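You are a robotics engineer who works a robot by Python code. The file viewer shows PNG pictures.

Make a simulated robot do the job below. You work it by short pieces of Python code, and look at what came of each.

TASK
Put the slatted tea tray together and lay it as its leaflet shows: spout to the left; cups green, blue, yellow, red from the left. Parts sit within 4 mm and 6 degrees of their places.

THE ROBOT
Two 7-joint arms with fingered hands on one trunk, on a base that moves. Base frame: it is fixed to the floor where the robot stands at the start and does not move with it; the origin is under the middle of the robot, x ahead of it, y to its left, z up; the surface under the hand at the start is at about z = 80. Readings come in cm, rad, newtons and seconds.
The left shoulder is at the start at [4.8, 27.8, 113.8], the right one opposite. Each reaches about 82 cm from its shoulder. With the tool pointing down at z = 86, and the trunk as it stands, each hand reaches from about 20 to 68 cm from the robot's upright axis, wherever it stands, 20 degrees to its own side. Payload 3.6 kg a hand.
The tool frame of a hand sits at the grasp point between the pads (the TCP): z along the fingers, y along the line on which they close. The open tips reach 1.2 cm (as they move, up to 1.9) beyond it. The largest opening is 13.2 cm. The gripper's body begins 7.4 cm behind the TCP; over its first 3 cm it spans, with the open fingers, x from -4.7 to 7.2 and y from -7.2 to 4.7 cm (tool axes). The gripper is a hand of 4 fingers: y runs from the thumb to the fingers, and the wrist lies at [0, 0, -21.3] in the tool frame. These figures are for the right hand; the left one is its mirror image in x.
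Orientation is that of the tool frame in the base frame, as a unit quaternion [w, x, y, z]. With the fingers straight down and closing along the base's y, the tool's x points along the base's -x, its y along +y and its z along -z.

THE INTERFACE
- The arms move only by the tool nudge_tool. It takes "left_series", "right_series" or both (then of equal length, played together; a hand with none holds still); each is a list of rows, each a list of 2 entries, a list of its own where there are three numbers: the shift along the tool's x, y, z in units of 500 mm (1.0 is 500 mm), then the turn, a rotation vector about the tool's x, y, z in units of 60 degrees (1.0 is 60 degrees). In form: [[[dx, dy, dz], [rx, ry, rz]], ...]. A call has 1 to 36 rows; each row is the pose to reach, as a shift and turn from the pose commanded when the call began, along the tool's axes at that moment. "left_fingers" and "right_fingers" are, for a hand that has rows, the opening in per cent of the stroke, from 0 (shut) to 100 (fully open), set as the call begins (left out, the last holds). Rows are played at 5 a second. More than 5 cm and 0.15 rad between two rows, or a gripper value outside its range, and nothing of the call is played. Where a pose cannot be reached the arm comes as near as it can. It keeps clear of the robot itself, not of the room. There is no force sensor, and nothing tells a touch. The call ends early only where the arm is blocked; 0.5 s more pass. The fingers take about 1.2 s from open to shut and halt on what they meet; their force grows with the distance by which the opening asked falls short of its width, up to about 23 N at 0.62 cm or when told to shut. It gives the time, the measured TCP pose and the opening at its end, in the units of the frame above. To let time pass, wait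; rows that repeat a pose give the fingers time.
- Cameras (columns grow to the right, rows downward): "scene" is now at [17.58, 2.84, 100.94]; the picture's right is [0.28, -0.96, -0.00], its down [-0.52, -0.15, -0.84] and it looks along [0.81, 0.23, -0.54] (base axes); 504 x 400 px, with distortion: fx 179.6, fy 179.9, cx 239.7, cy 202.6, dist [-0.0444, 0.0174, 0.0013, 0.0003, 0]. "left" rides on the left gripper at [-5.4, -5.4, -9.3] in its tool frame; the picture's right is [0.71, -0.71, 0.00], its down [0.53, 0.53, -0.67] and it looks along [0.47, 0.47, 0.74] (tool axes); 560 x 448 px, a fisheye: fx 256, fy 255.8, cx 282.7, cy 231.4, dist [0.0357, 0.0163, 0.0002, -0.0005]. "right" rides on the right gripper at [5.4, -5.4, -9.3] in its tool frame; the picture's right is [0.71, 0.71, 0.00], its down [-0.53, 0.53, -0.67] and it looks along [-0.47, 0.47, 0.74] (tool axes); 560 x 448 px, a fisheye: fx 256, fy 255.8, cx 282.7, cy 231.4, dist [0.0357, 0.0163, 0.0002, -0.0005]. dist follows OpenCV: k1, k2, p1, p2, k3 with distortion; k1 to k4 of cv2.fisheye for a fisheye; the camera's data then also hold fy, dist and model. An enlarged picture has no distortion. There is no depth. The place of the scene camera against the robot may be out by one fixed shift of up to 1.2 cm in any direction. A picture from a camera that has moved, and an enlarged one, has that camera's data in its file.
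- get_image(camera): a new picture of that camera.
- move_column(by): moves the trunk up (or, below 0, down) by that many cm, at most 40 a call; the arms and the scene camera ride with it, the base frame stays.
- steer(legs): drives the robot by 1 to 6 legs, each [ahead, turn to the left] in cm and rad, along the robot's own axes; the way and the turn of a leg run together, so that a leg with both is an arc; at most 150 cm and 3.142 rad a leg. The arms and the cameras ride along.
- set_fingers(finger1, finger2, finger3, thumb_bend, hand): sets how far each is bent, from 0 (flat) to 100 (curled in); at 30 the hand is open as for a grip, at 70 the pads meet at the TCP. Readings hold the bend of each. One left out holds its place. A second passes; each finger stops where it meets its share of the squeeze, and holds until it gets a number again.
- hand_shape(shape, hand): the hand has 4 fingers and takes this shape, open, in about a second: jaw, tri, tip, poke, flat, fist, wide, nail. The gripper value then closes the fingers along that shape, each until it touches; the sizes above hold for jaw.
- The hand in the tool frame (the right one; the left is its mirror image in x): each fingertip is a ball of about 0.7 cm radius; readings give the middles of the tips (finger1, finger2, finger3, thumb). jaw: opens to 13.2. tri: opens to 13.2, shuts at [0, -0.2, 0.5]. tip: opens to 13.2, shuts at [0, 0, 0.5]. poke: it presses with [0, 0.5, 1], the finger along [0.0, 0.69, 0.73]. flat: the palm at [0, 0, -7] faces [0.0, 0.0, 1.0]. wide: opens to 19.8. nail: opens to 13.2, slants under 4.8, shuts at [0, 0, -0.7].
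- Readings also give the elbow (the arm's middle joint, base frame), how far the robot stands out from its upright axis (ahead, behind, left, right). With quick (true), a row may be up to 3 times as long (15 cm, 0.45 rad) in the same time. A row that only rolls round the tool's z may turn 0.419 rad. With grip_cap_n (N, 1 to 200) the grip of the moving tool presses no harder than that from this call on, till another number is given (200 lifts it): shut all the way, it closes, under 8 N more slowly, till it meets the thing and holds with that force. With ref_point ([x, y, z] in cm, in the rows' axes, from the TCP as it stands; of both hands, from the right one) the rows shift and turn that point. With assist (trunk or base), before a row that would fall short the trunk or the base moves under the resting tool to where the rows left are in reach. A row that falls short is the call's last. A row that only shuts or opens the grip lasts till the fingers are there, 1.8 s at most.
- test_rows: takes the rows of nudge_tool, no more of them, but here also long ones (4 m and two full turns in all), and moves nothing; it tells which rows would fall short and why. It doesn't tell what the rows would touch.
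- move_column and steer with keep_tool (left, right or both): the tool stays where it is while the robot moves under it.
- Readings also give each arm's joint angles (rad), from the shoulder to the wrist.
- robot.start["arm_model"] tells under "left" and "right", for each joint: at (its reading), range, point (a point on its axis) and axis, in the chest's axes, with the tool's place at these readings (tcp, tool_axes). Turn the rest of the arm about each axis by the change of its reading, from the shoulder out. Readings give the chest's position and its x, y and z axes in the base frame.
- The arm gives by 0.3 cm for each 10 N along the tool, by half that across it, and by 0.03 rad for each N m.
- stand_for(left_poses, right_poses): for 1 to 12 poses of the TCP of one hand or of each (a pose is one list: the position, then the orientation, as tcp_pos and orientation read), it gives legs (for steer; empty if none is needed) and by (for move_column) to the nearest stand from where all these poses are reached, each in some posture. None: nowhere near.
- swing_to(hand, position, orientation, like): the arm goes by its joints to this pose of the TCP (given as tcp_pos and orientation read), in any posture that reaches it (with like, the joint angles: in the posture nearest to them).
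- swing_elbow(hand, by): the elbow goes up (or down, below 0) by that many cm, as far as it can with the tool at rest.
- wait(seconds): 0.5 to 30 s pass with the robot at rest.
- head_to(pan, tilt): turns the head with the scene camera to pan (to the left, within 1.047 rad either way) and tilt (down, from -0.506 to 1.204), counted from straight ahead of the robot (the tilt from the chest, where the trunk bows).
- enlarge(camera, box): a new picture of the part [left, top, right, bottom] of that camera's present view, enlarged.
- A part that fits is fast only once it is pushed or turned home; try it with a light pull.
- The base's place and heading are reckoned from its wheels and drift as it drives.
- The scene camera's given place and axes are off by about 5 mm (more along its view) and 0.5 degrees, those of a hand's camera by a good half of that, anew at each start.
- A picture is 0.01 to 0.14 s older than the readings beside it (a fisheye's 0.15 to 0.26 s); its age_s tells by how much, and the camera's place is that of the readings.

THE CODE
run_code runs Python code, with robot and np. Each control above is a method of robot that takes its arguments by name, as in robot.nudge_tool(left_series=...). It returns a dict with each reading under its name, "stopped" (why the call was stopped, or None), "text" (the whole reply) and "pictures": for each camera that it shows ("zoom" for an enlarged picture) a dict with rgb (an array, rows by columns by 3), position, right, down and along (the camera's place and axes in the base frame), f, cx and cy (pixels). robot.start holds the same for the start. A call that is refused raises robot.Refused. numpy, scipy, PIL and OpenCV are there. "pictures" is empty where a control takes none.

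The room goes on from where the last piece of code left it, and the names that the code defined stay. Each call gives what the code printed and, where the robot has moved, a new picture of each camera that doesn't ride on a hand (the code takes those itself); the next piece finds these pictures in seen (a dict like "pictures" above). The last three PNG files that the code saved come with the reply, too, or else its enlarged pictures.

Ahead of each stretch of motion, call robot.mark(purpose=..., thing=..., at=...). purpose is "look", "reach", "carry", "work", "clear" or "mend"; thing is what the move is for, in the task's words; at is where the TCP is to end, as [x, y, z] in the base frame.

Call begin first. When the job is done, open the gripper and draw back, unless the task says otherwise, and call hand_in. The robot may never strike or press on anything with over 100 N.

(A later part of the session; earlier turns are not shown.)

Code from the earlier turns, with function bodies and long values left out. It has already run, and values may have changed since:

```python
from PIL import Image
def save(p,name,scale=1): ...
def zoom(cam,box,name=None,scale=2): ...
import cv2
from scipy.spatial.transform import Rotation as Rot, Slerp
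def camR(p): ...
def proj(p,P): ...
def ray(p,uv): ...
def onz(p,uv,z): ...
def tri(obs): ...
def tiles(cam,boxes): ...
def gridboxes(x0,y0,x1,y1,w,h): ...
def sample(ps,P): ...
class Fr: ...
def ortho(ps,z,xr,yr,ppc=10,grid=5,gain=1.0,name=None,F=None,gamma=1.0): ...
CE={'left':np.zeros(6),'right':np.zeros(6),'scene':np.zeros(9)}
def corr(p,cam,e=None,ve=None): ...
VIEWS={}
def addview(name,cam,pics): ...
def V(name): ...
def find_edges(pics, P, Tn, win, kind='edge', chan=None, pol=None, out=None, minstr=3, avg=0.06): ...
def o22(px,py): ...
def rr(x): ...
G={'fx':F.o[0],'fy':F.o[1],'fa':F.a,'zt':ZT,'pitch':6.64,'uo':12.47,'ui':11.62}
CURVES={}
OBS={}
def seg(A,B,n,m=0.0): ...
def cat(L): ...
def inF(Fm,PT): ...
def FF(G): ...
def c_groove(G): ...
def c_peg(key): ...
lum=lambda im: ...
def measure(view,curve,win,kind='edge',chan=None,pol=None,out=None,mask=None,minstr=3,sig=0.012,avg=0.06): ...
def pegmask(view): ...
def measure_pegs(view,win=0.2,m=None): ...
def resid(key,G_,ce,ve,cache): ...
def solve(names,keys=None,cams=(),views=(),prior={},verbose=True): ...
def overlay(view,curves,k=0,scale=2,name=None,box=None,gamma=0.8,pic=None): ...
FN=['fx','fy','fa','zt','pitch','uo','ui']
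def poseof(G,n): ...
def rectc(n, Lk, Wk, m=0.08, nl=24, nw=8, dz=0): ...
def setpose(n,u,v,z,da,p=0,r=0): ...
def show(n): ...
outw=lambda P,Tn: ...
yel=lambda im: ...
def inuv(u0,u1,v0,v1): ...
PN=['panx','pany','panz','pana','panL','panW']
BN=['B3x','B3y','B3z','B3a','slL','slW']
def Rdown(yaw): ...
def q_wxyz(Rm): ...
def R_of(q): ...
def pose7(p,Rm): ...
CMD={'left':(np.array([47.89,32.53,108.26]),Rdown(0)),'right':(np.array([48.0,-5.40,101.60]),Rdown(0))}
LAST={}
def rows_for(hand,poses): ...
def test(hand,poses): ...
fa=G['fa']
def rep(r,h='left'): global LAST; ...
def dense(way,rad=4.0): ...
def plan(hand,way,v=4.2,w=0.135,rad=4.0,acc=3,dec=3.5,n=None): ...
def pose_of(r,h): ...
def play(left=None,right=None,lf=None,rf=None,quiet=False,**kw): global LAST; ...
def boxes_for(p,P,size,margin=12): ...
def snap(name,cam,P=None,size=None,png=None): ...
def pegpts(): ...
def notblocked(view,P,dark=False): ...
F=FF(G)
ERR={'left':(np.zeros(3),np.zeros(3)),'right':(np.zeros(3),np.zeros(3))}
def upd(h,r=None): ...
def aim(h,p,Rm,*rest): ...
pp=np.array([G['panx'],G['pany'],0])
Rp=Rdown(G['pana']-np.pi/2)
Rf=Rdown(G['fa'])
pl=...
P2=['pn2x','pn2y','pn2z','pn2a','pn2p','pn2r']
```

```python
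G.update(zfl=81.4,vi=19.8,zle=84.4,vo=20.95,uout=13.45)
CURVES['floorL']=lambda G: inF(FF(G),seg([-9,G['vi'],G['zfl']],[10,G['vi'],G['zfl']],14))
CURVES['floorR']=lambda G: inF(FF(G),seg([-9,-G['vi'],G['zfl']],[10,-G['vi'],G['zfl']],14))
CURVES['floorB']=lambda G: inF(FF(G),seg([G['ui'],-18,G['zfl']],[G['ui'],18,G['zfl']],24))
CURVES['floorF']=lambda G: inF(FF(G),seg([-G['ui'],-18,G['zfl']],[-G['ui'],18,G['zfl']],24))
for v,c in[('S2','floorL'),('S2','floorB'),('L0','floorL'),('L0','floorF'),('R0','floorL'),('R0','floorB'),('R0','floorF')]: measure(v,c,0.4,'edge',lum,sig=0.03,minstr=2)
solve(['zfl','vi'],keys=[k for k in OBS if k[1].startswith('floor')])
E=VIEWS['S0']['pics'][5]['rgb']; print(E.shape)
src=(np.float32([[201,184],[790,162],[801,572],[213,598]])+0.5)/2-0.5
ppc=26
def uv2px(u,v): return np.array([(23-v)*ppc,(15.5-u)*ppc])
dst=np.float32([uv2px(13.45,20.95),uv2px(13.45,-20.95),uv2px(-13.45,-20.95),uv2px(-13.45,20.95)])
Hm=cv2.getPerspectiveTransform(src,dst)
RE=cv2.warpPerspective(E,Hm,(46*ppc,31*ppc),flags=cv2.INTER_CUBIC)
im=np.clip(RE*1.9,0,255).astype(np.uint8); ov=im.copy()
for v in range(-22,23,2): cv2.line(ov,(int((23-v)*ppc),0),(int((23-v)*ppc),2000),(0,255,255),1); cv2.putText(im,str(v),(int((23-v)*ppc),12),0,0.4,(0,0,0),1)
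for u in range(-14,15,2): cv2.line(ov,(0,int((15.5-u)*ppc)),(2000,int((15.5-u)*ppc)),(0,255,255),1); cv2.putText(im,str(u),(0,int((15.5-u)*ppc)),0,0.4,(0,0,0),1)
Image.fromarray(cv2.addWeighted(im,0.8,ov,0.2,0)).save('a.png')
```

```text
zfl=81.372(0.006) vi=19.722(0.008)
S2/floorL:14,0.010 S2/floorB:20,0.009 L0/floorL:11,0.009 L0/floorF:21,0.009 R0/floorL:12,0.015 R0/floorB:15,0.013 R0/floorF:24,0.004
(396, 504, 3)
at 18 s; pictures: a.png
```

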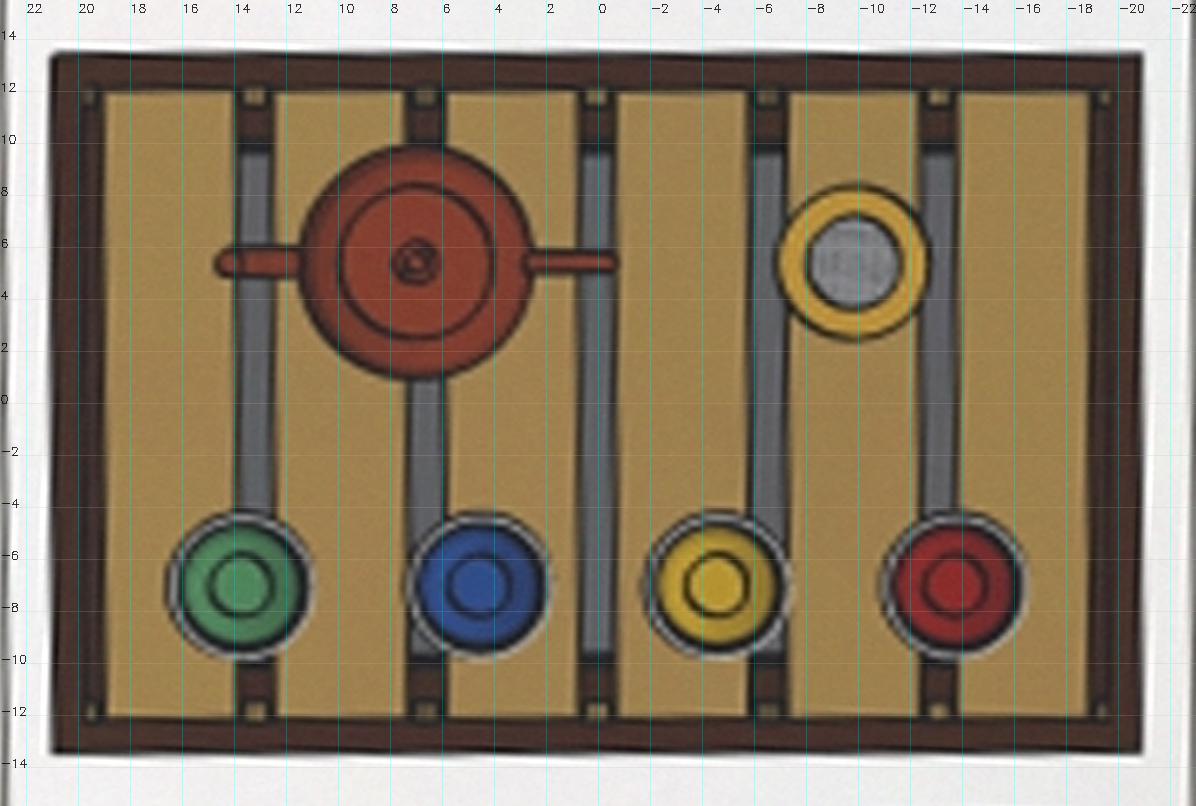

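```python
upd('left'); p0,R_0=pose_of(LAST,'left')
d=F.R@np.array([0.34,0.365,0]); Rg=Rot.from_euler('z',np.radians(0.08))*Rot.from_rotvec(-ERR['left'][1]*[1,1,0])*R_0
pl=plan('left',[aim('left',p0+d+[0,0,-1.5],Rg,1.0),aim('left',[p0[0]+d[0],p0[1]+d[1],82.0],Rg)],v=1.2)
r=play(left=pl)
setpose('pn2',0,0,84.0,np.pi/2)
snap('S3','scene',np.vstack([CURVES['pn2'](G)[0]]))
snap('R2','right',np.vstack([CURVES['pn2'](G)[0]]))
snap('L3','left',np.vstack([CURVES['pn2'](G)[0],pegpts()]))
VIEWS['S3']['ve']=VIEWS['S2']['ve'].copy(); VIEWS['R2']['ve']=VIEWS['R0']['ve'].copy()
OBS.pop(('L2','pn2'))
for win in(0.4,0.2):
    print([measure(v,'pn2',win,'bright',lum,sig=0.04) for v in('S3','R2','L3')])
    solve(P2,keys=[(v,'pn2') for v in('S3','R2','L3')]); show('pn2')
overlay('L3',['pn2','groove'],k=-1,name='a.png');overlay('R2',['pn2','groove'],k=-1,name='b.png');
```

```text
left N=9 t=20.0 pos [35.75 11.03 82.08] uv [0.033 0.223] err [ 0.002 -0.055  0.15 ] mrad [-5.9 -1.2 -0.9] w 18.05 
  tips [[-9.24, 0.01, -0.59], [-0.01, 9.61, -1.02], [9.03, 0.03, -0.4], [-0.03, -9.6, -1.1]] bend [9.0, 6.0, 11.0, 0.0] j [1.176, 0.684, -1.271, 2.033, -1.876, 1.557, 0.382] chest [0.94, -0.03, 112.27]
[34, 52, 29]
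pn2x=35.712(0.008) pn2y=11.151(0.012) pn2z=83.957(0.010) pn2a=1.966(0.001) pn2p=0.001(0.001) pn2r=-0.004(0.001)
S3/pn2:34,0.026 R2/pn2:52,0.022 L3/pn2:29,0.008
pn2 base [35.712 11.151 83.957] frame u,v [0.044 0.349] deg [89.727  0.061 -0.241]
[36, 49, 30]
pn2x=35.713(0.008) pn2y=11.155(0.012) pn2z=83.958(0.010) pn2a=1.966(0.001) pn2p=0.000(0.001) pn2r=-0.004(0.001)
S3/pn2:36,0.023 R2/pn2:49,0.016 L3/pn2:30,0.014
pn2 base [35.713 11.155 83.958] frame u,v [0.048 0.353] deg [89.733  0.024 -0.248]
at 20 s; pictures: scene, a.png, b.png
```

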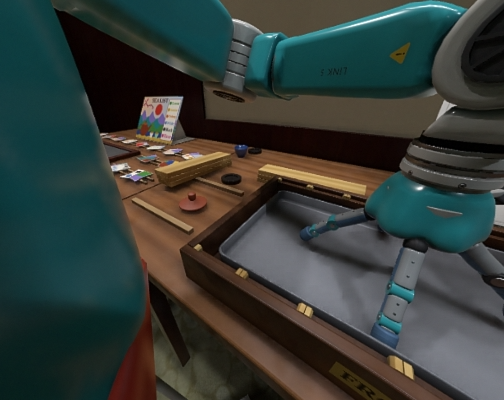

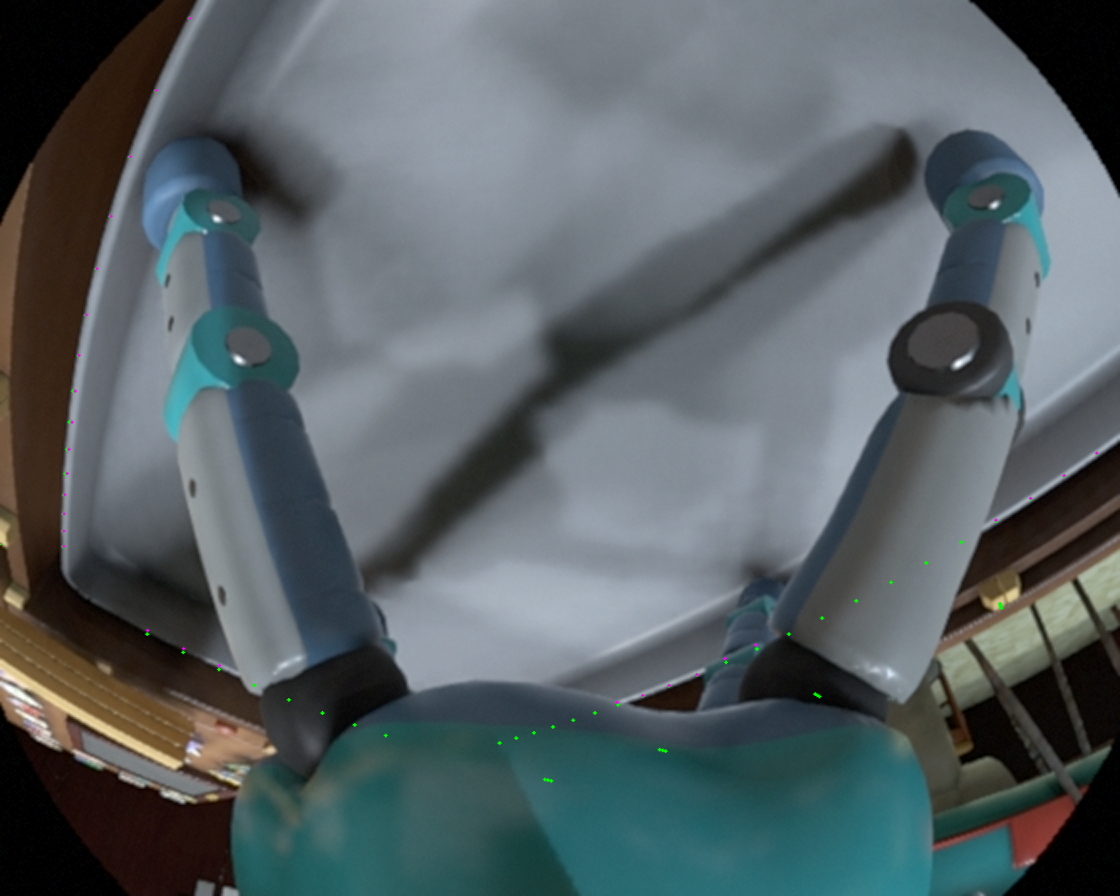

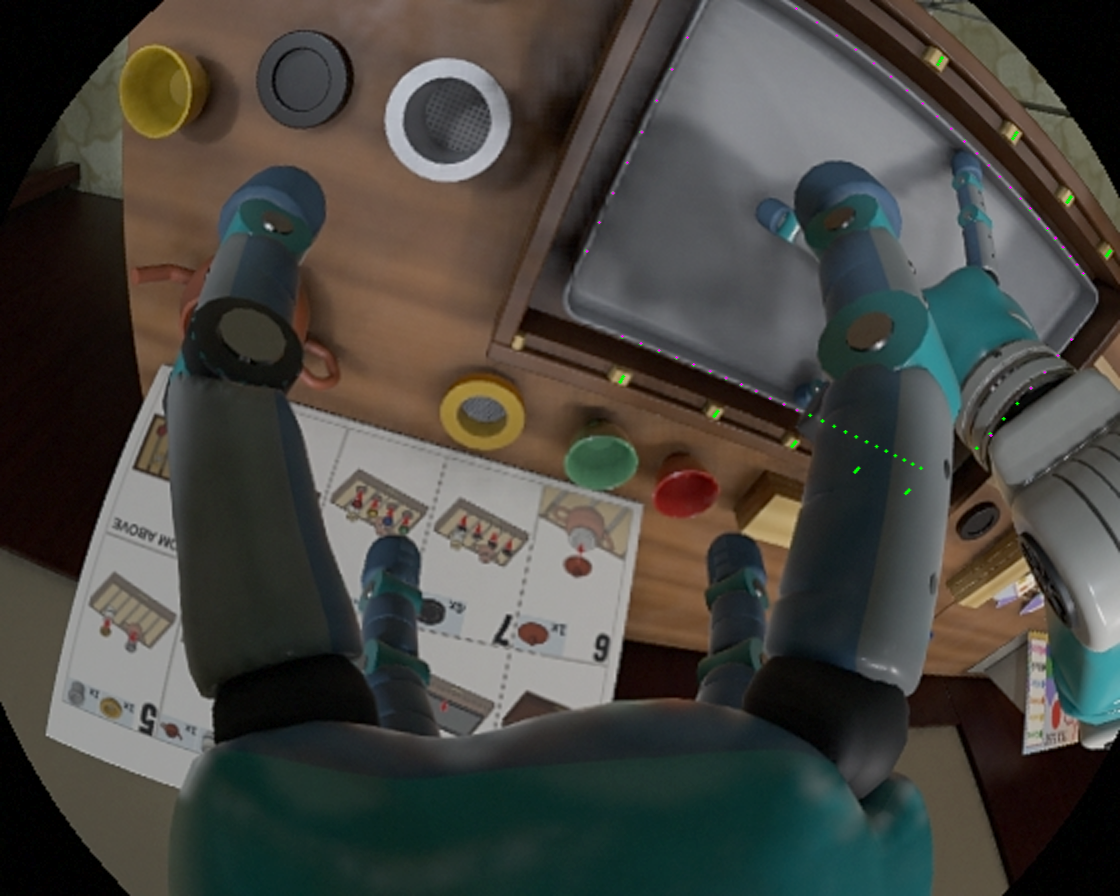

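```python
ims=[ortho(V('S3'),83.96,(-12,12),(14,22),40,grid=1,F=F,gamma=0.7),ortho(V('R2'),83.96,(-12,12),(14,22),40,grid=1,F=F,gamma=0.7),ortho(V('R2'),83.96,(-12,12),(-22,-14),40,grid=1,F=F,gamma=0.7)]
Image.fromarray(np.hstack(ims)).save('a.png')
for v in('S3','R2','L3'):
    o=OBS[(v,'pn2')]; rs=resid((v,'pn2'),G,CE,{},{})
    print(v,[(int(i),round(float(x),2)) for i,x in zip(o['i'],rs) if i>=48])
```

```text
S3 [(48, -0.02), (49, -0.03), (50, -0.03), (51, -0.03), (52, -0.03), (53, -0.02), (54, -0.01), (55, 0.01)]
R2 [(56, -0.03), (57, -0.01), (58, -0.02), (59, -0.02), (60, -0.02), (61, -0.01), (62, -0.02), (63, -0.01), (48, -0.0), (49, -0.01), (50, 0.01), (51, 0.01), (54, 0.15)]
L3 [(53, -0.17), (54, -0.16), (55, -0.15)]
at 20 s; pictures: a.png
```

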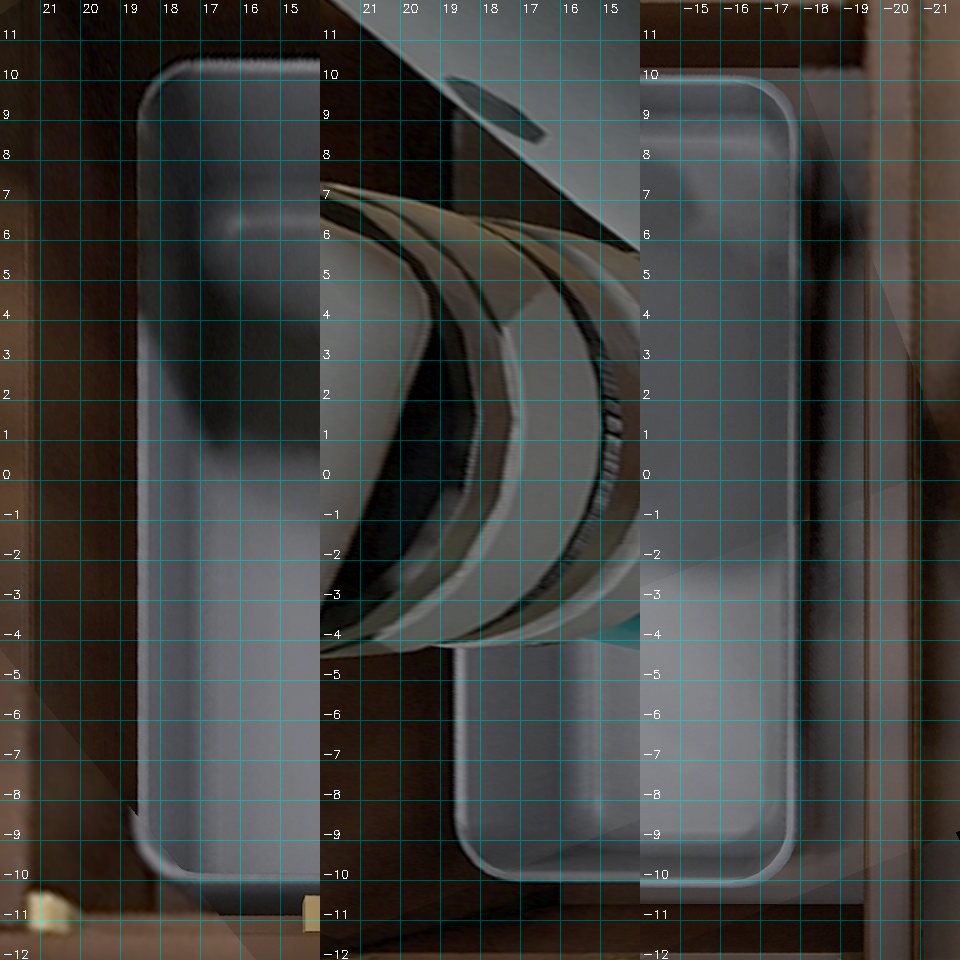

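```python
d=F.R@np.array([-0.04,-0.33,0]); p1,R1=CMD['left']; R1=Rot.from_euler('z',np.radians(0.25))*R1
r=play(left=[(p1+d*0.6,R1),(p1+d,R1)])
def panfit():
    snap('S3','scene',np.vstack([CURVES['pn2'](G)[0]]))
    snap('R2','right',np.vstack([CURVES['pn2'](G)[0]]))
    VIEWS['S3']['ve']=VIEWS['S2']['ve'].copy(); VIEWS['R2']['ve']=VIEWS['R0']['ve'].copy()
    for win in(0.4,0.2):
        [measure(v,'pn2',win,'bright',lum,sig=0.04) for v in('S3','R2')]
        solve(P2,keys=[(v,'pn2') for v in('S3','R2')],verbose=False)
    show('pn2')
OBS.pop(('L3','pn2'),None); setpose('pn2',0,0.1,83.96,np.pi/2); panfit()
```

```text
left N=2 t=21.0 pos [35.81 10.68 82.12] uv [-0.048 -0.123] err [-0.03  -0.086  0.19 ] mrad [-4.7  3.1  2.6] w 18.05 
  tips [[-9.24, 0.01, -0.59], [-0.01, 9.61, -1.02], [9.03, 0.03, -0.4], [-0.03, -9.6, -1.1]] bend [9.0, 6.0, 11.0, 0.0] j [1.18, 0.674, -1.269, 2.023, -1.873, 1.56, 0.391] chest [0.95, -0.04, 112.27]
pn2 base [35.775 10.838 84.011] frame u,v [-0.019  0.036] deg [89.816  0.113 -0.247]
at 21 s; pictures: scene, 192_zoom.png, 193_zoom.png, 194_zoom.png
```

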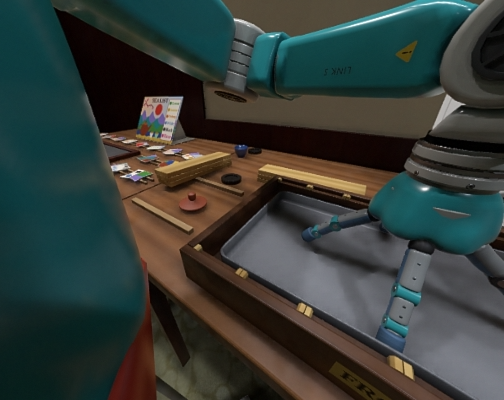

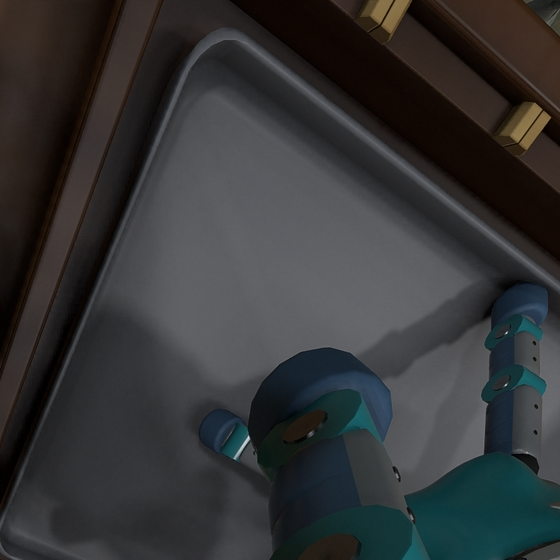

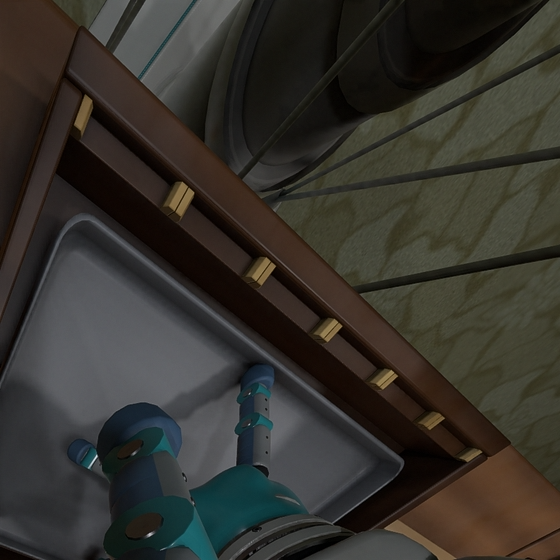

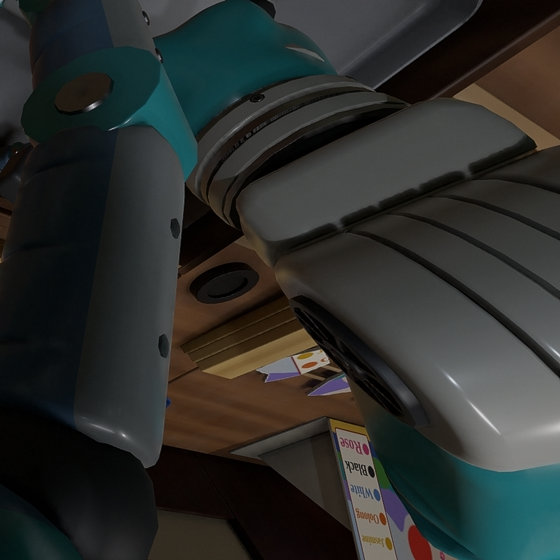

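```python
robot.mark(purpose="clear",thing="drip pan",at=[35.8,10.7,90])
p1,R1=CMD['left']
r=play(left=[(p1+[0,0,-0.1],R1),(p1+[0,0,-0.1],R1),(p1+[0,0,0.1],R1)],lf=81.5,quiet=True)
pb=np.array([G['B3x'],G['B3y'],0]); Rb=Rdown(G['B3a'])
robot.mark(purpose="reach",thing="slat",at=[pb[0],pb[1],84.8])
pl=plan('left',[(p1+[0,0,9.5],R1,4.0),aim('left',pb+[0,0,91.5],Rb)])
pr=plan('right',[(F.w([-6,-42,101]),Rdown(fa))],n=len(pl))
print(len(pl),robot.test_rows(left_series=rows_for('left',pl),right_series=rows_for('right',pr))['text'].split('\n')[0])
r=play(left=pl,right=pr)
r=robot.hand_shape(shape='tip',hand='left'); rep(r)
r=robot.head_to(pan=0.3,tilt=0.62); LAST=r
snap('L4','left',np.vstack([pegpts(),CURVES['B3'](G)[0],CURVES['pn2'](G)[0]]),png='a.png')
snap('R4','right',np.vstack([pegpts(),CURVES['pn2'](G)[0],F.w([[18,-38,86],[18,-45,86],[18,-31,85],[2,-27.5,85],[2,-37,81],[-7,-30,81],[3,-45,84],[-9,-43,88],[20,-19,82],[20,-9.5,84]])]),png='b.png')
snap('S4','scene',np.vstack([pegpts(),CURVES['pn2'](G)[0],CURVES['B3'](G)[0]]),png='c.png')
```

```text
17 every row is in reach
left N=17 t=26.7 pos [48.24 33.44 91.62] uv [20.256 16.01 ] err [-0.107  0.038  0.19 ] mrad [ 4.7  2.4 -2.4] w 16.28 
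  tips [[-8.69, -0.01, -0.39], [0.01, 8.79, -0.41], [8.84, -0.01, -0.28], [-0.04, -8.72, -0.4]] bend [16.0, 15.0, 16.0, 10.0] j [1.157, 1.164, -1.005, 1.707, -1.616, 1.613, 1.168] chest [1.0, -0.06, 112.36]
right N=17 t=26.7 pos [ 46.51 -30.06 101.18] uv [ -6.038 -41.817] err [-0.106  0.154  0.18 ] mrad [-0.4  2.  -2.1] w 13.19 
  tips [[7.2, 0.07, 0.49], [0.04, 7.28, 0.49], [-7.17, 0.0, 0.47], [-0.09, -7.25, 0.52]] bend [30.0, 30.0, 30.0, 30.0] j [1.384, 1.196, -1.014, 1.768, -1.436, 1.742, 2.061] chest [1.0, -0.06, 112.36]
t 27.6 stopped None left [48.24, 33.43, 91.62] [-0.002, 0.833, -0.554, -0.003] w 13.08 bend [5.0, 30.0, 6.0, 22.0] 
 tips [[-9.66, 0.0, -0.88], [-0.01, 7.33, 0.47], [9.62, 0.05, -0.9], [-0.01, -7.27, 0.54]] 
 j [1.157, 1.164, -1.005, 1.707, -1.616, 1.613, 1.168] chest [1.0, -0.06, 112.36] base [0.04, 0.31, 0.0]
at 29 s; pictures: scene, a.png, b.png, c.png
```

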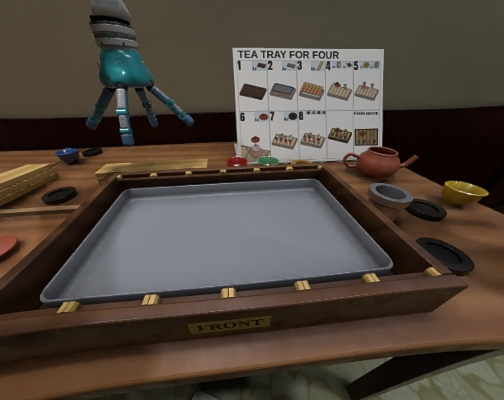

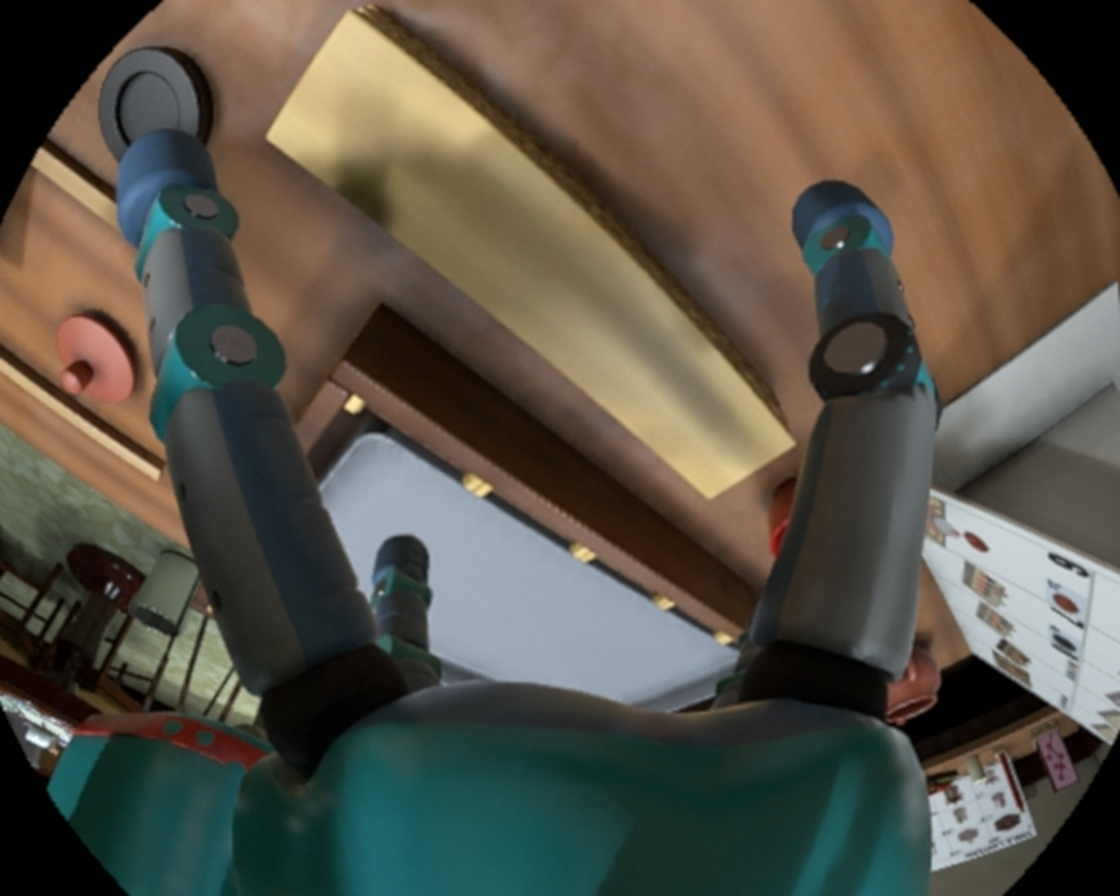

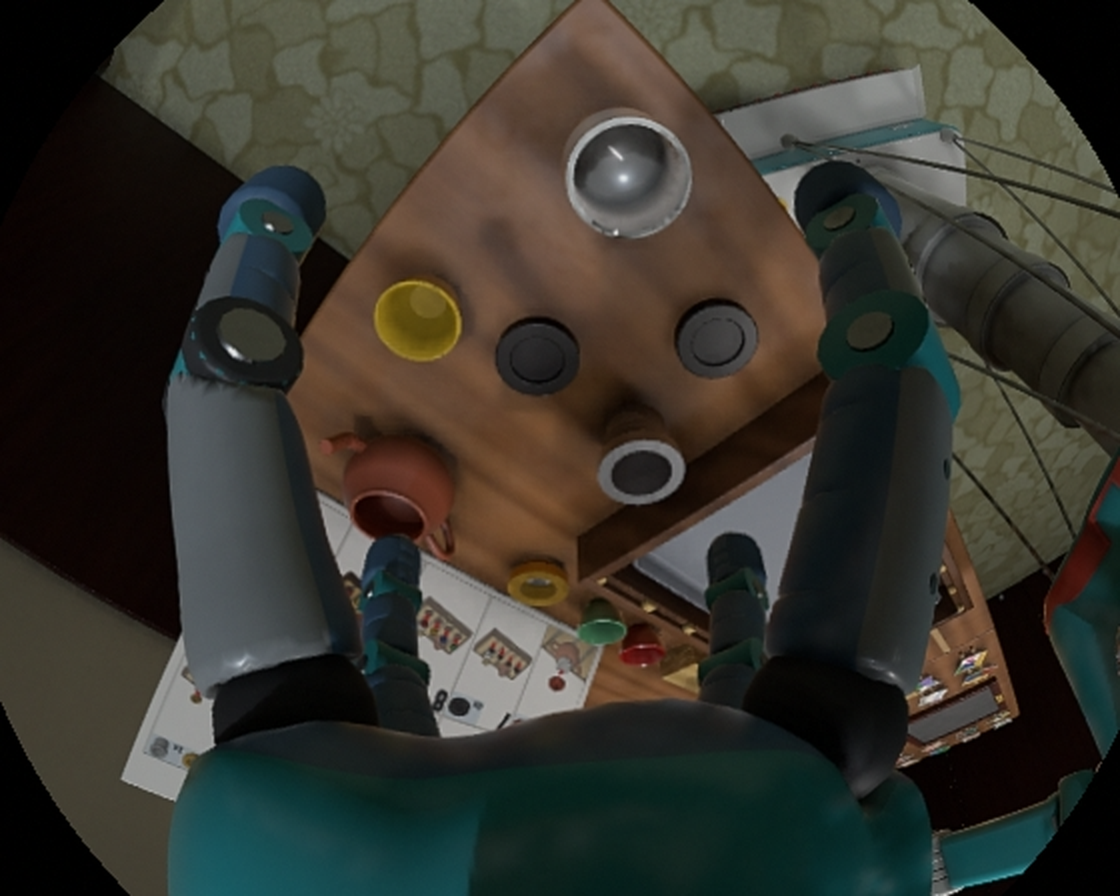

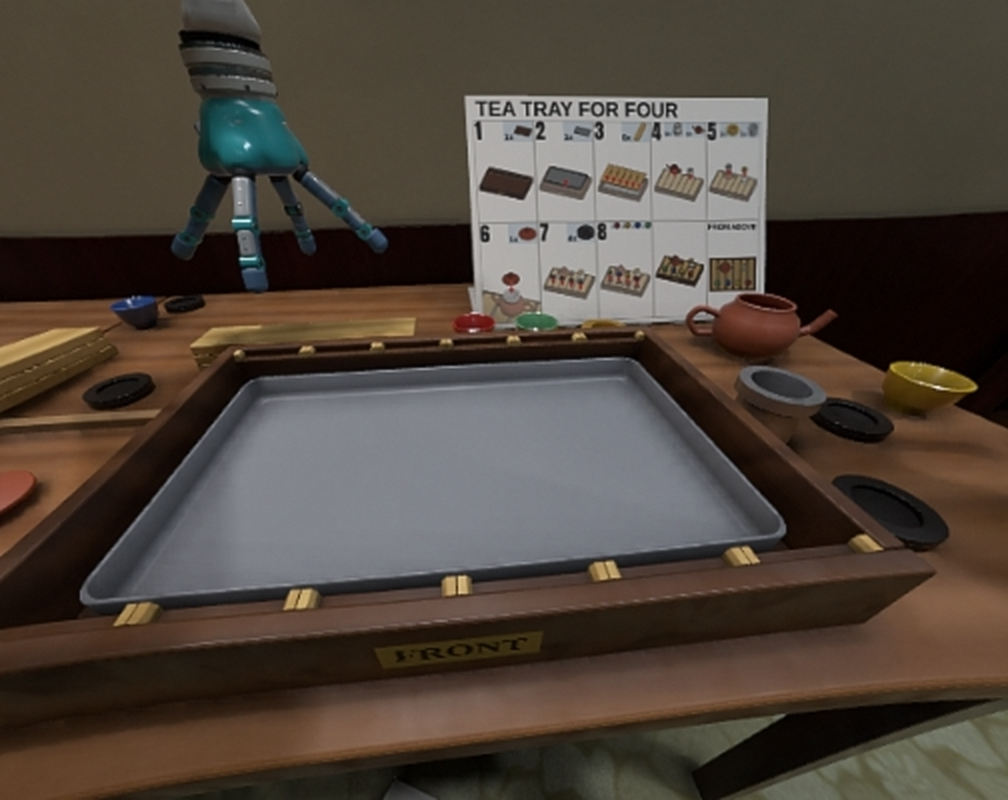

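```python
for k in [k for k in OBS if k[1]=='pn2']: OBS.pop(k)
def pegmask(view):
    Fm=FF(G); m=[]
    for s in(1,-1):
        for i in range(-2,3):
            Q=Fm.w([[s*(G['ui']+G['uo'])/2,i*G['pitch']+dv,G['zt']] for dv in(-0.25,0.25)])[None]
            c=sample(V(view),Q)[0].astype(float); m.append(bool(((c[:,1]>c[:,2]*1.17)&(c[:,1]>c[:,0]*0.76)&(c[:,0]>c[:,1])&(c[:,0]>60)).all()))
    return np.array(m)
setpose('pn2',0,0,83.95,np.pi/2)
ALLV=['S2','L0','R0','L1','L4','S4']
for win in(0.3,0.15):
    print(measure_pegs('L4',win),measure_pegs('S4',win))
    print(measure('L4','B3',win,'edge',yel,-1,outw,sig=0.03,minstr=5),measure('S4','B3',win,'edge',yel,-1,outw,sig=0.03,mask=lambda P:~inuv(0,18.2,0,30)(P)),measure('S4','pn2',win,'bright',lum,sig=0.04))
    solve(FN+PN+BN+['zfl','vi','pn2x','pn2y','pn2z','pn2a'],cams=('left','right','scene'),views=ALLV,verbose=2 if win<0.2 else 0); F=FF(G)
show('pn2'); show('B3')
for v in ALLV: print(v,VIEWS[v]['ve'][:3]*1000,VIEWS[v]['ve'][3:])
ZLF=zoom('scene',[348,122,384,150]); ZLF2=zoom('scene',[325,112,395,167])
overlay('L4',['B3','groove','pn2'],k=-1,name='a.png');
ortho(V('R4'),84,(-16,28),(-52,-14),24,grid=2,F=F,gamma=0.7,name='b.png');
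ortho(V('R0'),84,(-16,28),(-52,2),22,grid=2,F=F,gamma=0.7,name='c.png');
```

```text
(array([0, 0, 0, 0, 0, 0, 0, 0, 0, 0]), 0) (array([1, 1, 1, 1, 1, 1, 1, 1, 1, 1]), 66)
8 34 44
(array([0, 1, 1, 1, 1, 0, 0, 0, 0, 0]), 9) (array([1, 1, 1, 1, 1, 1, 1, 1, 1, 1]), 70)
8 33 64
fx=35.908(0.085) fy=10.719(0.102) fa=0.399(0.002) zt=85.575(0.158) pitch=6.594(0.012) uo=12.273(0.022) ui=11.471(0.021) panx=60.572(0.059) pany=43.358(0.104) panz=82.820(0.160) pana=1.970(0.002) panL=36.396(0.068) panW=20.127(0.038) B3x=48.418(0.059) B3y=33.149(0.096) B3z=83.836(0.159) B3a=1.970(0.002) slL=24.322(0.042) slW=5.131(0.012) zfl=81.326(0.161) vi=19.750(0.035) pn2x=35.828(0.088) pn2y=10.601(0.103) pn2z=83.828(0.160) pn2a=1.974(0.002)
left [-0.502  0.726  4.886] [ 0.076  0.132 -0.077] sd [0.815 1.444 1.592] [0.117 0.106 0.117]
right [ 0.368 -1.112  6.292] [0.008 0.219 0.401] sd [0.956 1.508 1.636] [0.092 0.148 0.149]
scene [-2.06  -9.114  1.794] [-0.345 -0.092  0.047  0.478 -0.608  0.018] sd [0.571 1.735 1.222] [0.07  0.271 0.189 0.137 0.142 0.339]
S2/groove:21,0.002 S2/pegi:14,0.006 S2/pego:14,0.007 L0/groove:27,0.006 L0/pegi:17,0.013 L0/pego:18,0.005 R0/groove:24,0.003 R0/pegi:16,0.001 R0/pego:16,0.006 L0/pan:58,0.005 S2/pan:44,0.003 L0/B3:64,0.005 S2/B3:40,0.005 R0/B3:12,0.006 L1/pan:5,0.021 L1/B3:17,0.006 S2/floorL:14,0.008 S2/floorB:20,0.007 L0/floorL:11,0.009 L0/floorF:21,0.006 R0/floorL:12,0.008 R0/floorB:15,0.009 R0/floorF:24,0.004 S4/groove:30,0.002 S4/pegi:20,0.008 S4/pego:20,0.005 L4/B3:8,0.005 S4/B3:33,0.008 S4/pn2:64,0.005 L4/groove:9,0.003
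pn2 base [35.828 10.601 83.828] frame u,v [-0.12  -0.077] deg [90.236  0.     0.   ]
B3 base [48.418 33.149 83.836] frame u,v [20.246 15.802] deg [90.009  0.     0.   ]
S2 [ 0.121 -0.386  0.18 ] [-0.001 -0.003 -0.009]
L0 [ 0.224 -0.242 -0.071] [-0.022  0.015 -0.028]
R0 [ 0.011 -0.034  0.193] [0.    0.004 0.007]
L1 [ 0.256  0.146 -0.083] [ 0.029 -0.029  0.053]
L4 [-0.496  0.119  0.303] [-0.006  0.016 -0.027]
S4 [-0.141  0.295 -0.162] [-0.001  0.002  0.009]
at 29 s; pictures: a.png, b.png, c.png
```

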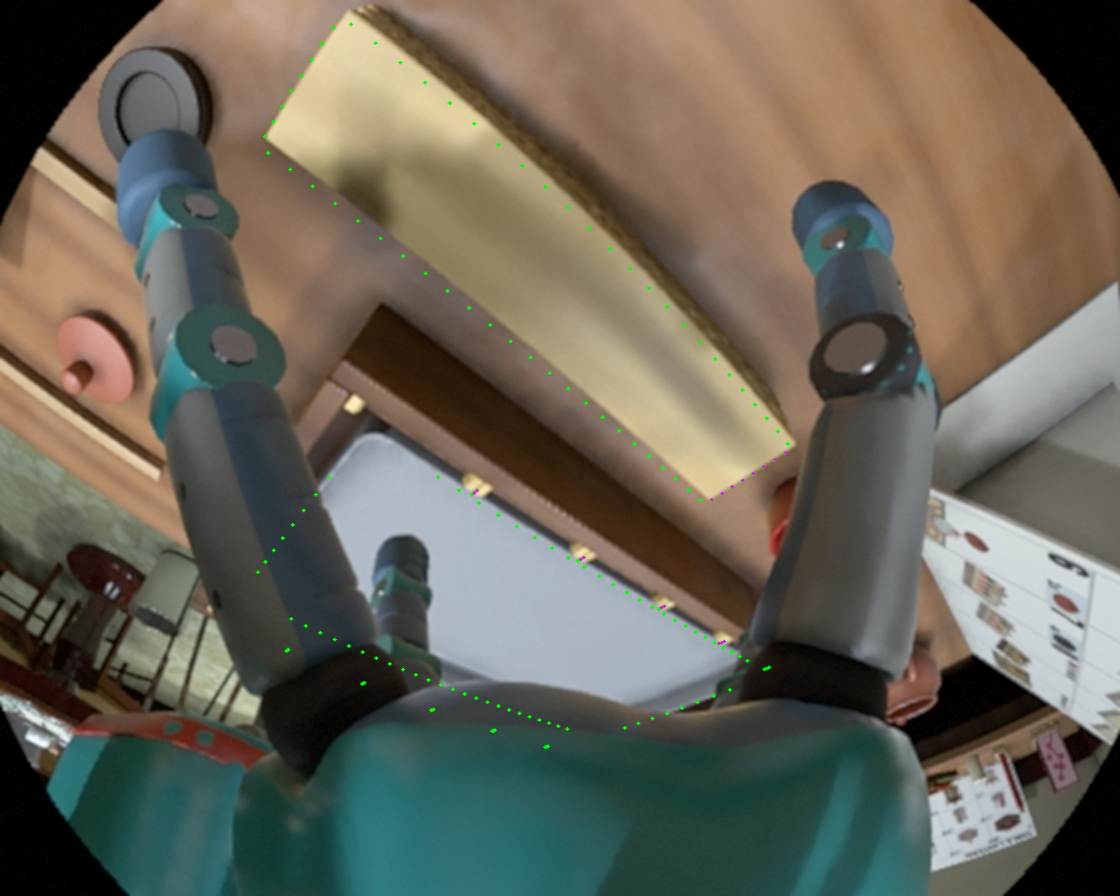

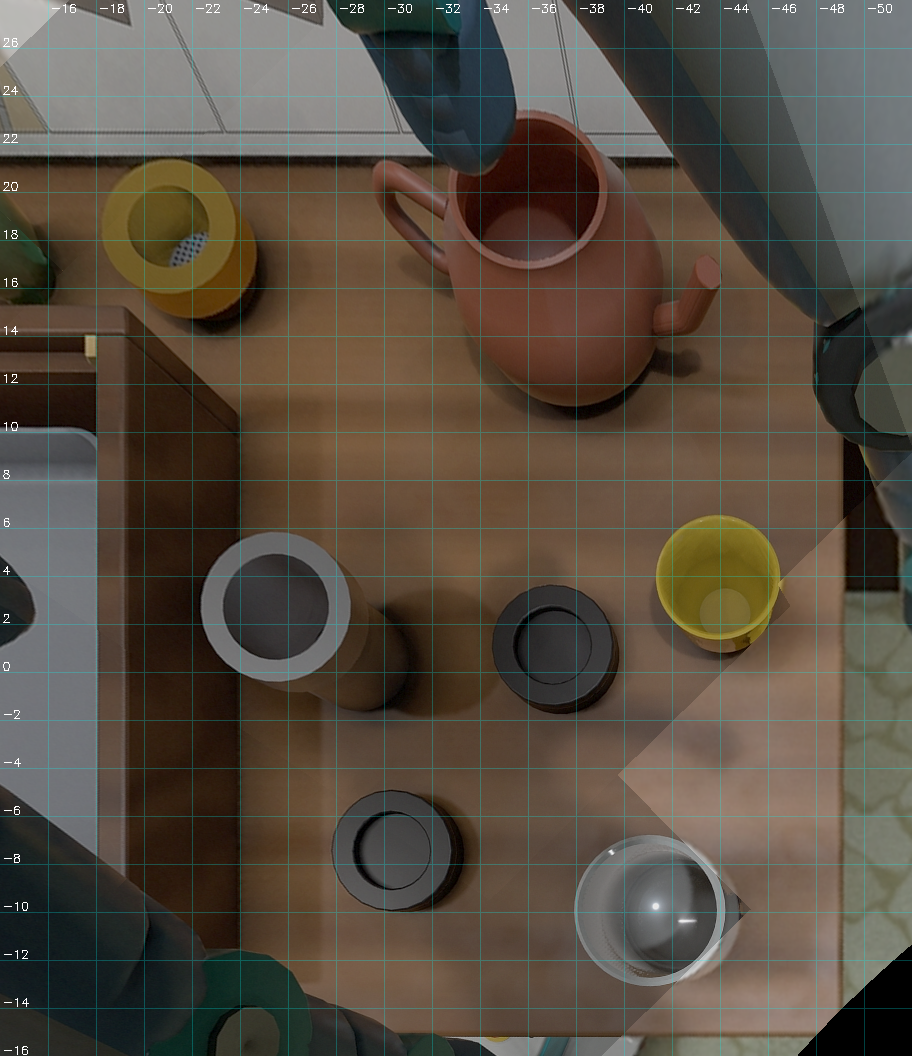

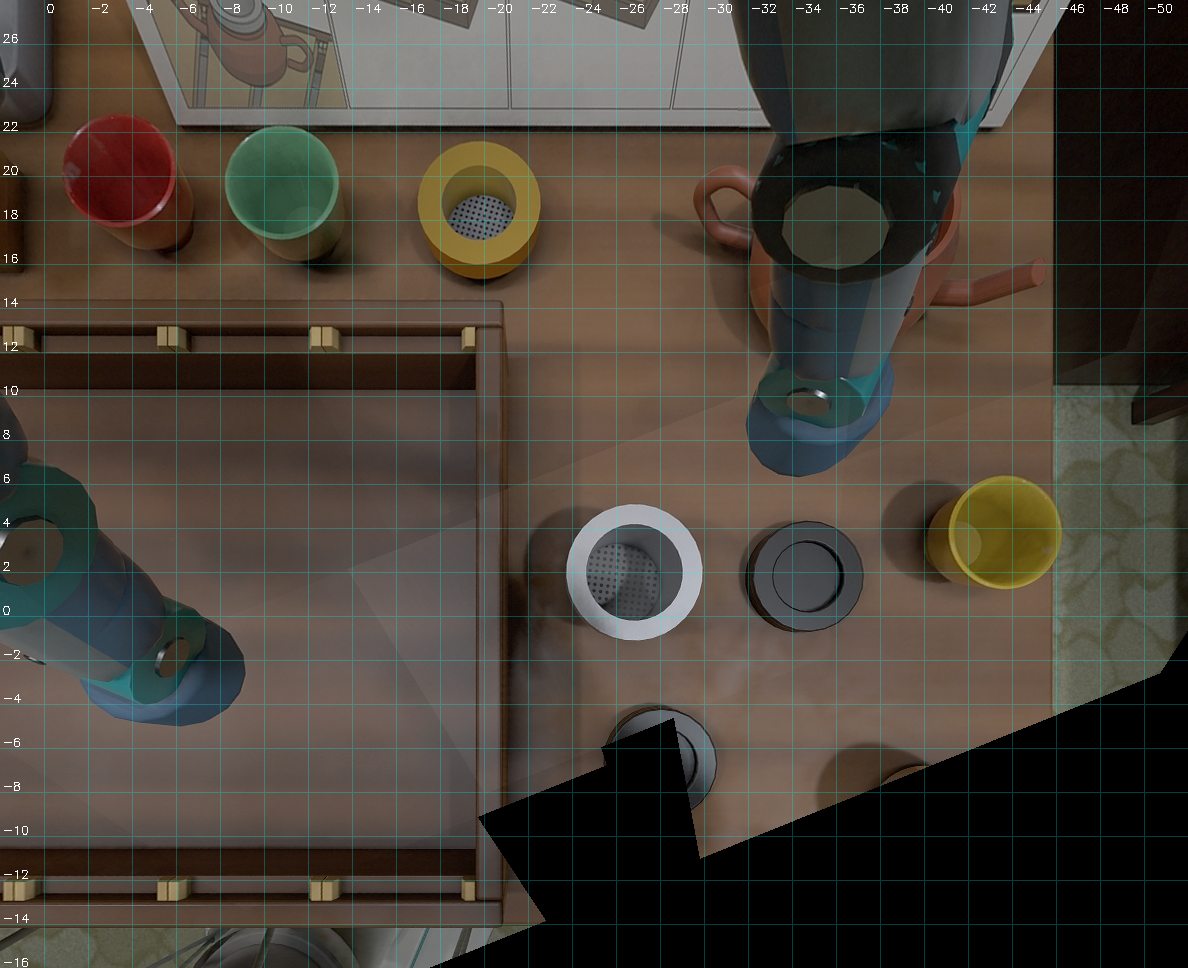

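```python
OBS.pop(('L4','groove'),None)
ALLN=lambda: FN+PN+BN+['zfl','vi','pn2x','pn2y','pn2z','pn2a']
for win in(0.65,0.3,0.15):
    print(measure('L4','B3',win,'edge',yel,-1,outw,sig=0.03,minstr=5), measure_pegs('L4',win) if win<0.5 else '')
    solve(ALLN(),cams=('left','right','scene'),views=ALLV,verbose=2 if win<0.2 else 0); F=FF(G)
show('pn2'); show('B3')
for v in ALLV: print(v,VIEWS[v]['ve'][:3]*1000,VIEWS[v]['ve'][3:])
overlay('L4',['B3','groove','pn2'],k=-1,name='a.png');
```

```text
56 
57 (array([0, 1, 1, 1, 1, 0, 0, 0, 0, 0]), 28)
57 (array([0, 1, 1, 1, 1, 0, 0, 0, 0, 0]), 28)
fx=36.030(0.056) fy=10.853(0.052) fa=0.400(0.002) zt=85.551(0.157) pitch=6.599(0.011) uo=12.279(0.021) ui=11.478(0.020) panx=60.682(0.037) pany=43.534(0.042) panz=82.793(0.159) pana=1.971(0.002) panL=36.418(0.064) panW=20.142(0.035) B3x=48.528(0.026) B3y=33.308(0.027) B3z=83.810(0.158) B3a=1.971(0.002) slL=24.336(0.041) slW=5.133(0.011) zfl=81.298(0.159) vi=19.761(0.034) pn2x=35.952(0.064) pn2y=10.736(0.056) pn2z=83.801(0.159) pn2a=1.975(0.002)
left [0.382 1.17  3.477] [-0.127  0.16  -0.067] sd [0.706 1.379 1.509] [0.032 0.105 0.116]
right [ 0.29  -0.597  5.727] [-0.004  0.35   0.532] sd [0.954 1.469 1.586] [0.088 0.12  0.13 ]
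scene [-2.083 -9.809  1.333] [-0.354 -0.091  0.057  0.592 -0.506  0.009] sd [0.569 1.675 1.182] [0.07  0.271 0.189 0.118 0.12  0.339]
S2/groove:21,0.003 S2/pegi:14,0.006 S2/pego:14,0.007 L0/groove:27,0.005 L0/pegi:17,0.012 L0/pego:18,0.005 R0/groove:24,0.003 R0/pegi:16,0.002 R0/pego:16,0.007 L0/pan:58,0.006 S2/pan:44,0.003 L0/B3:64,0.005 S2/B3:40,0.005 R0/B3:12,0.006 L1/pan:5,0.014 L1/B3:17,0.006 S2/floorL:14,0.008 S2/floorB:20,0.008 L0/floorL:11,0.010 L0/floorF:21,0.005 R0/floorL:12,0.007 R0/floorB:15,0.009 R0/floorF:24,0.003 S4/groove:30,0.003 S4/pegi:20,0.008 S4/pego:20,0.004 L4/B3:57,0.004 S4/B3:33,0.008 S4/pn2:64,0.005 L4/groove:12,0.004 L4/pegi:8,0.008 L4/pego:8,0.004
pn2 base [35.952 10.736 83.801] frame u,v [-0.118 -0.077] deg [90.237  0.     0.   ]
B3 base [48.528 33.308 83.81 ] frame u,v [20.257 15.813] deg [90.01  0.    0.  ]
S2 [ 0.13  -0.405  0.199] [-0.001 -0.002 -0.009]
L0 [-0.282 -0.139  0.574] [-0.012  0.019 -0.01 ]
R0 [ 0.009 -0.018  0.175] [-0.     0.007  0.01 ]
L1 [ 0.592  0.085 -0.228] [ 0.022 -0.052  0.046]
L4 [-0.298  0.089 -0.239] [-0.012  0.037 -0.038]
S4 [-0.15   0.307 -0.186] [-0.002  0.002  0.009]
at 29 s; pictures: a.png
```

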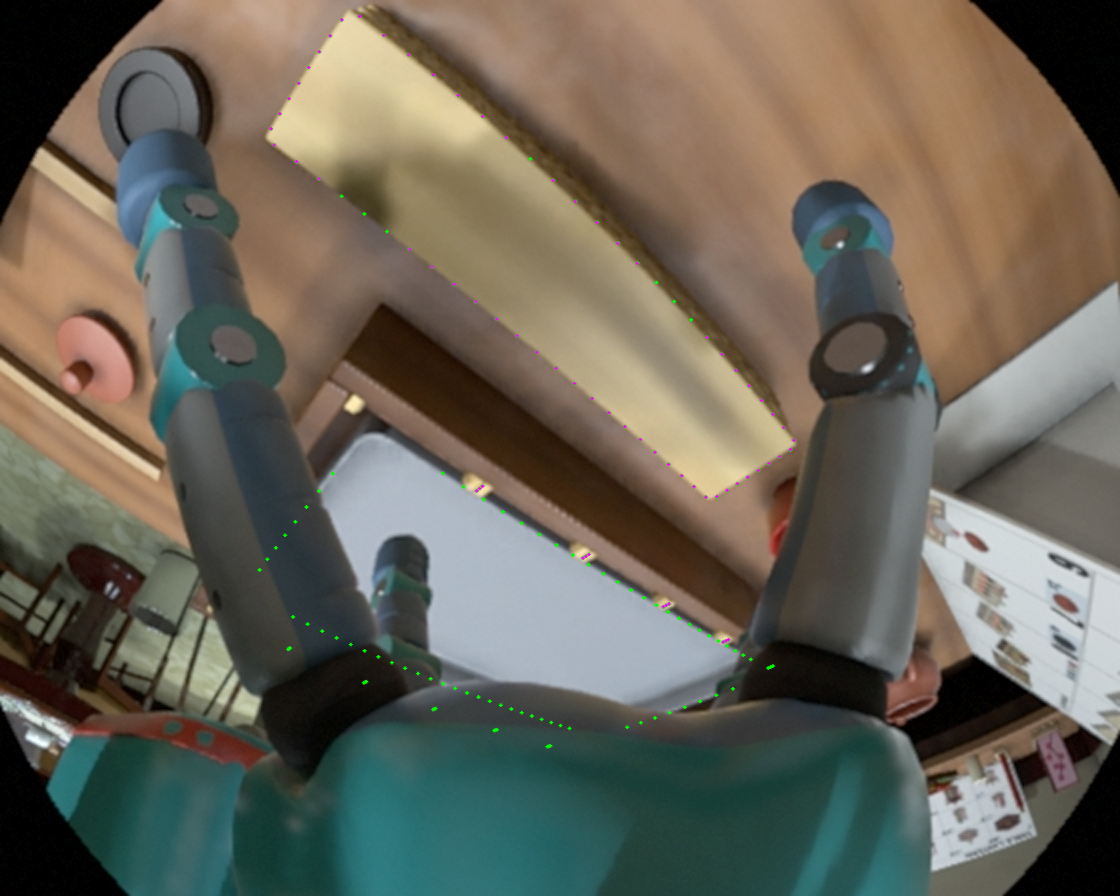

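```python
def tips_w(h,r=None):
    r=r or LAST; p,Rm=pose_of(r,h); return p+Rm.apply(np.array(r[h+'_fingertips']))
def ballring(p,c,rad=0.7,n=36):
    d=c-p['position']; d/=np.linalg.norm(d); a=np.cross(d,[0,0,1]); a/=np.linalg.norm(a); b=np.cross(d,a); t=np.linspace(0,2*np.pi,n,endpoint=False)[:,None]
    return c+rad*(np.cos(t)*a+np.sin(t)*b)
Zf=zoom('scene',[80,95,164,160]); q=corr(Zf,'scene',None,VIEWS['S4']['ve'])
overlay('S4',[ballring(q,c) for c in tips_w('left')],pic=q,name='a.png',gamma=0.6);
Zf2=zoom('scene',[150,85,210,135]); q=corr(Zf2,'scene',None,VIEWS['S4']['ve'])
overlay('S4',[ballring(q,c) for c in tips_w('left')],pic=q,name='b.png',gamma=0.6);
Zf3=zoom('left',[160,70,460,330]); q=corr(Zf3,'left',None,VIEWS['L4']['ve'])
overlay('L4',[ballring(q,c) for c in tips_w('left')],pic=q,name='c.png',gamma=0.6);
```

```text
at 29 s; pictures: a.png, b.png, c.png
```

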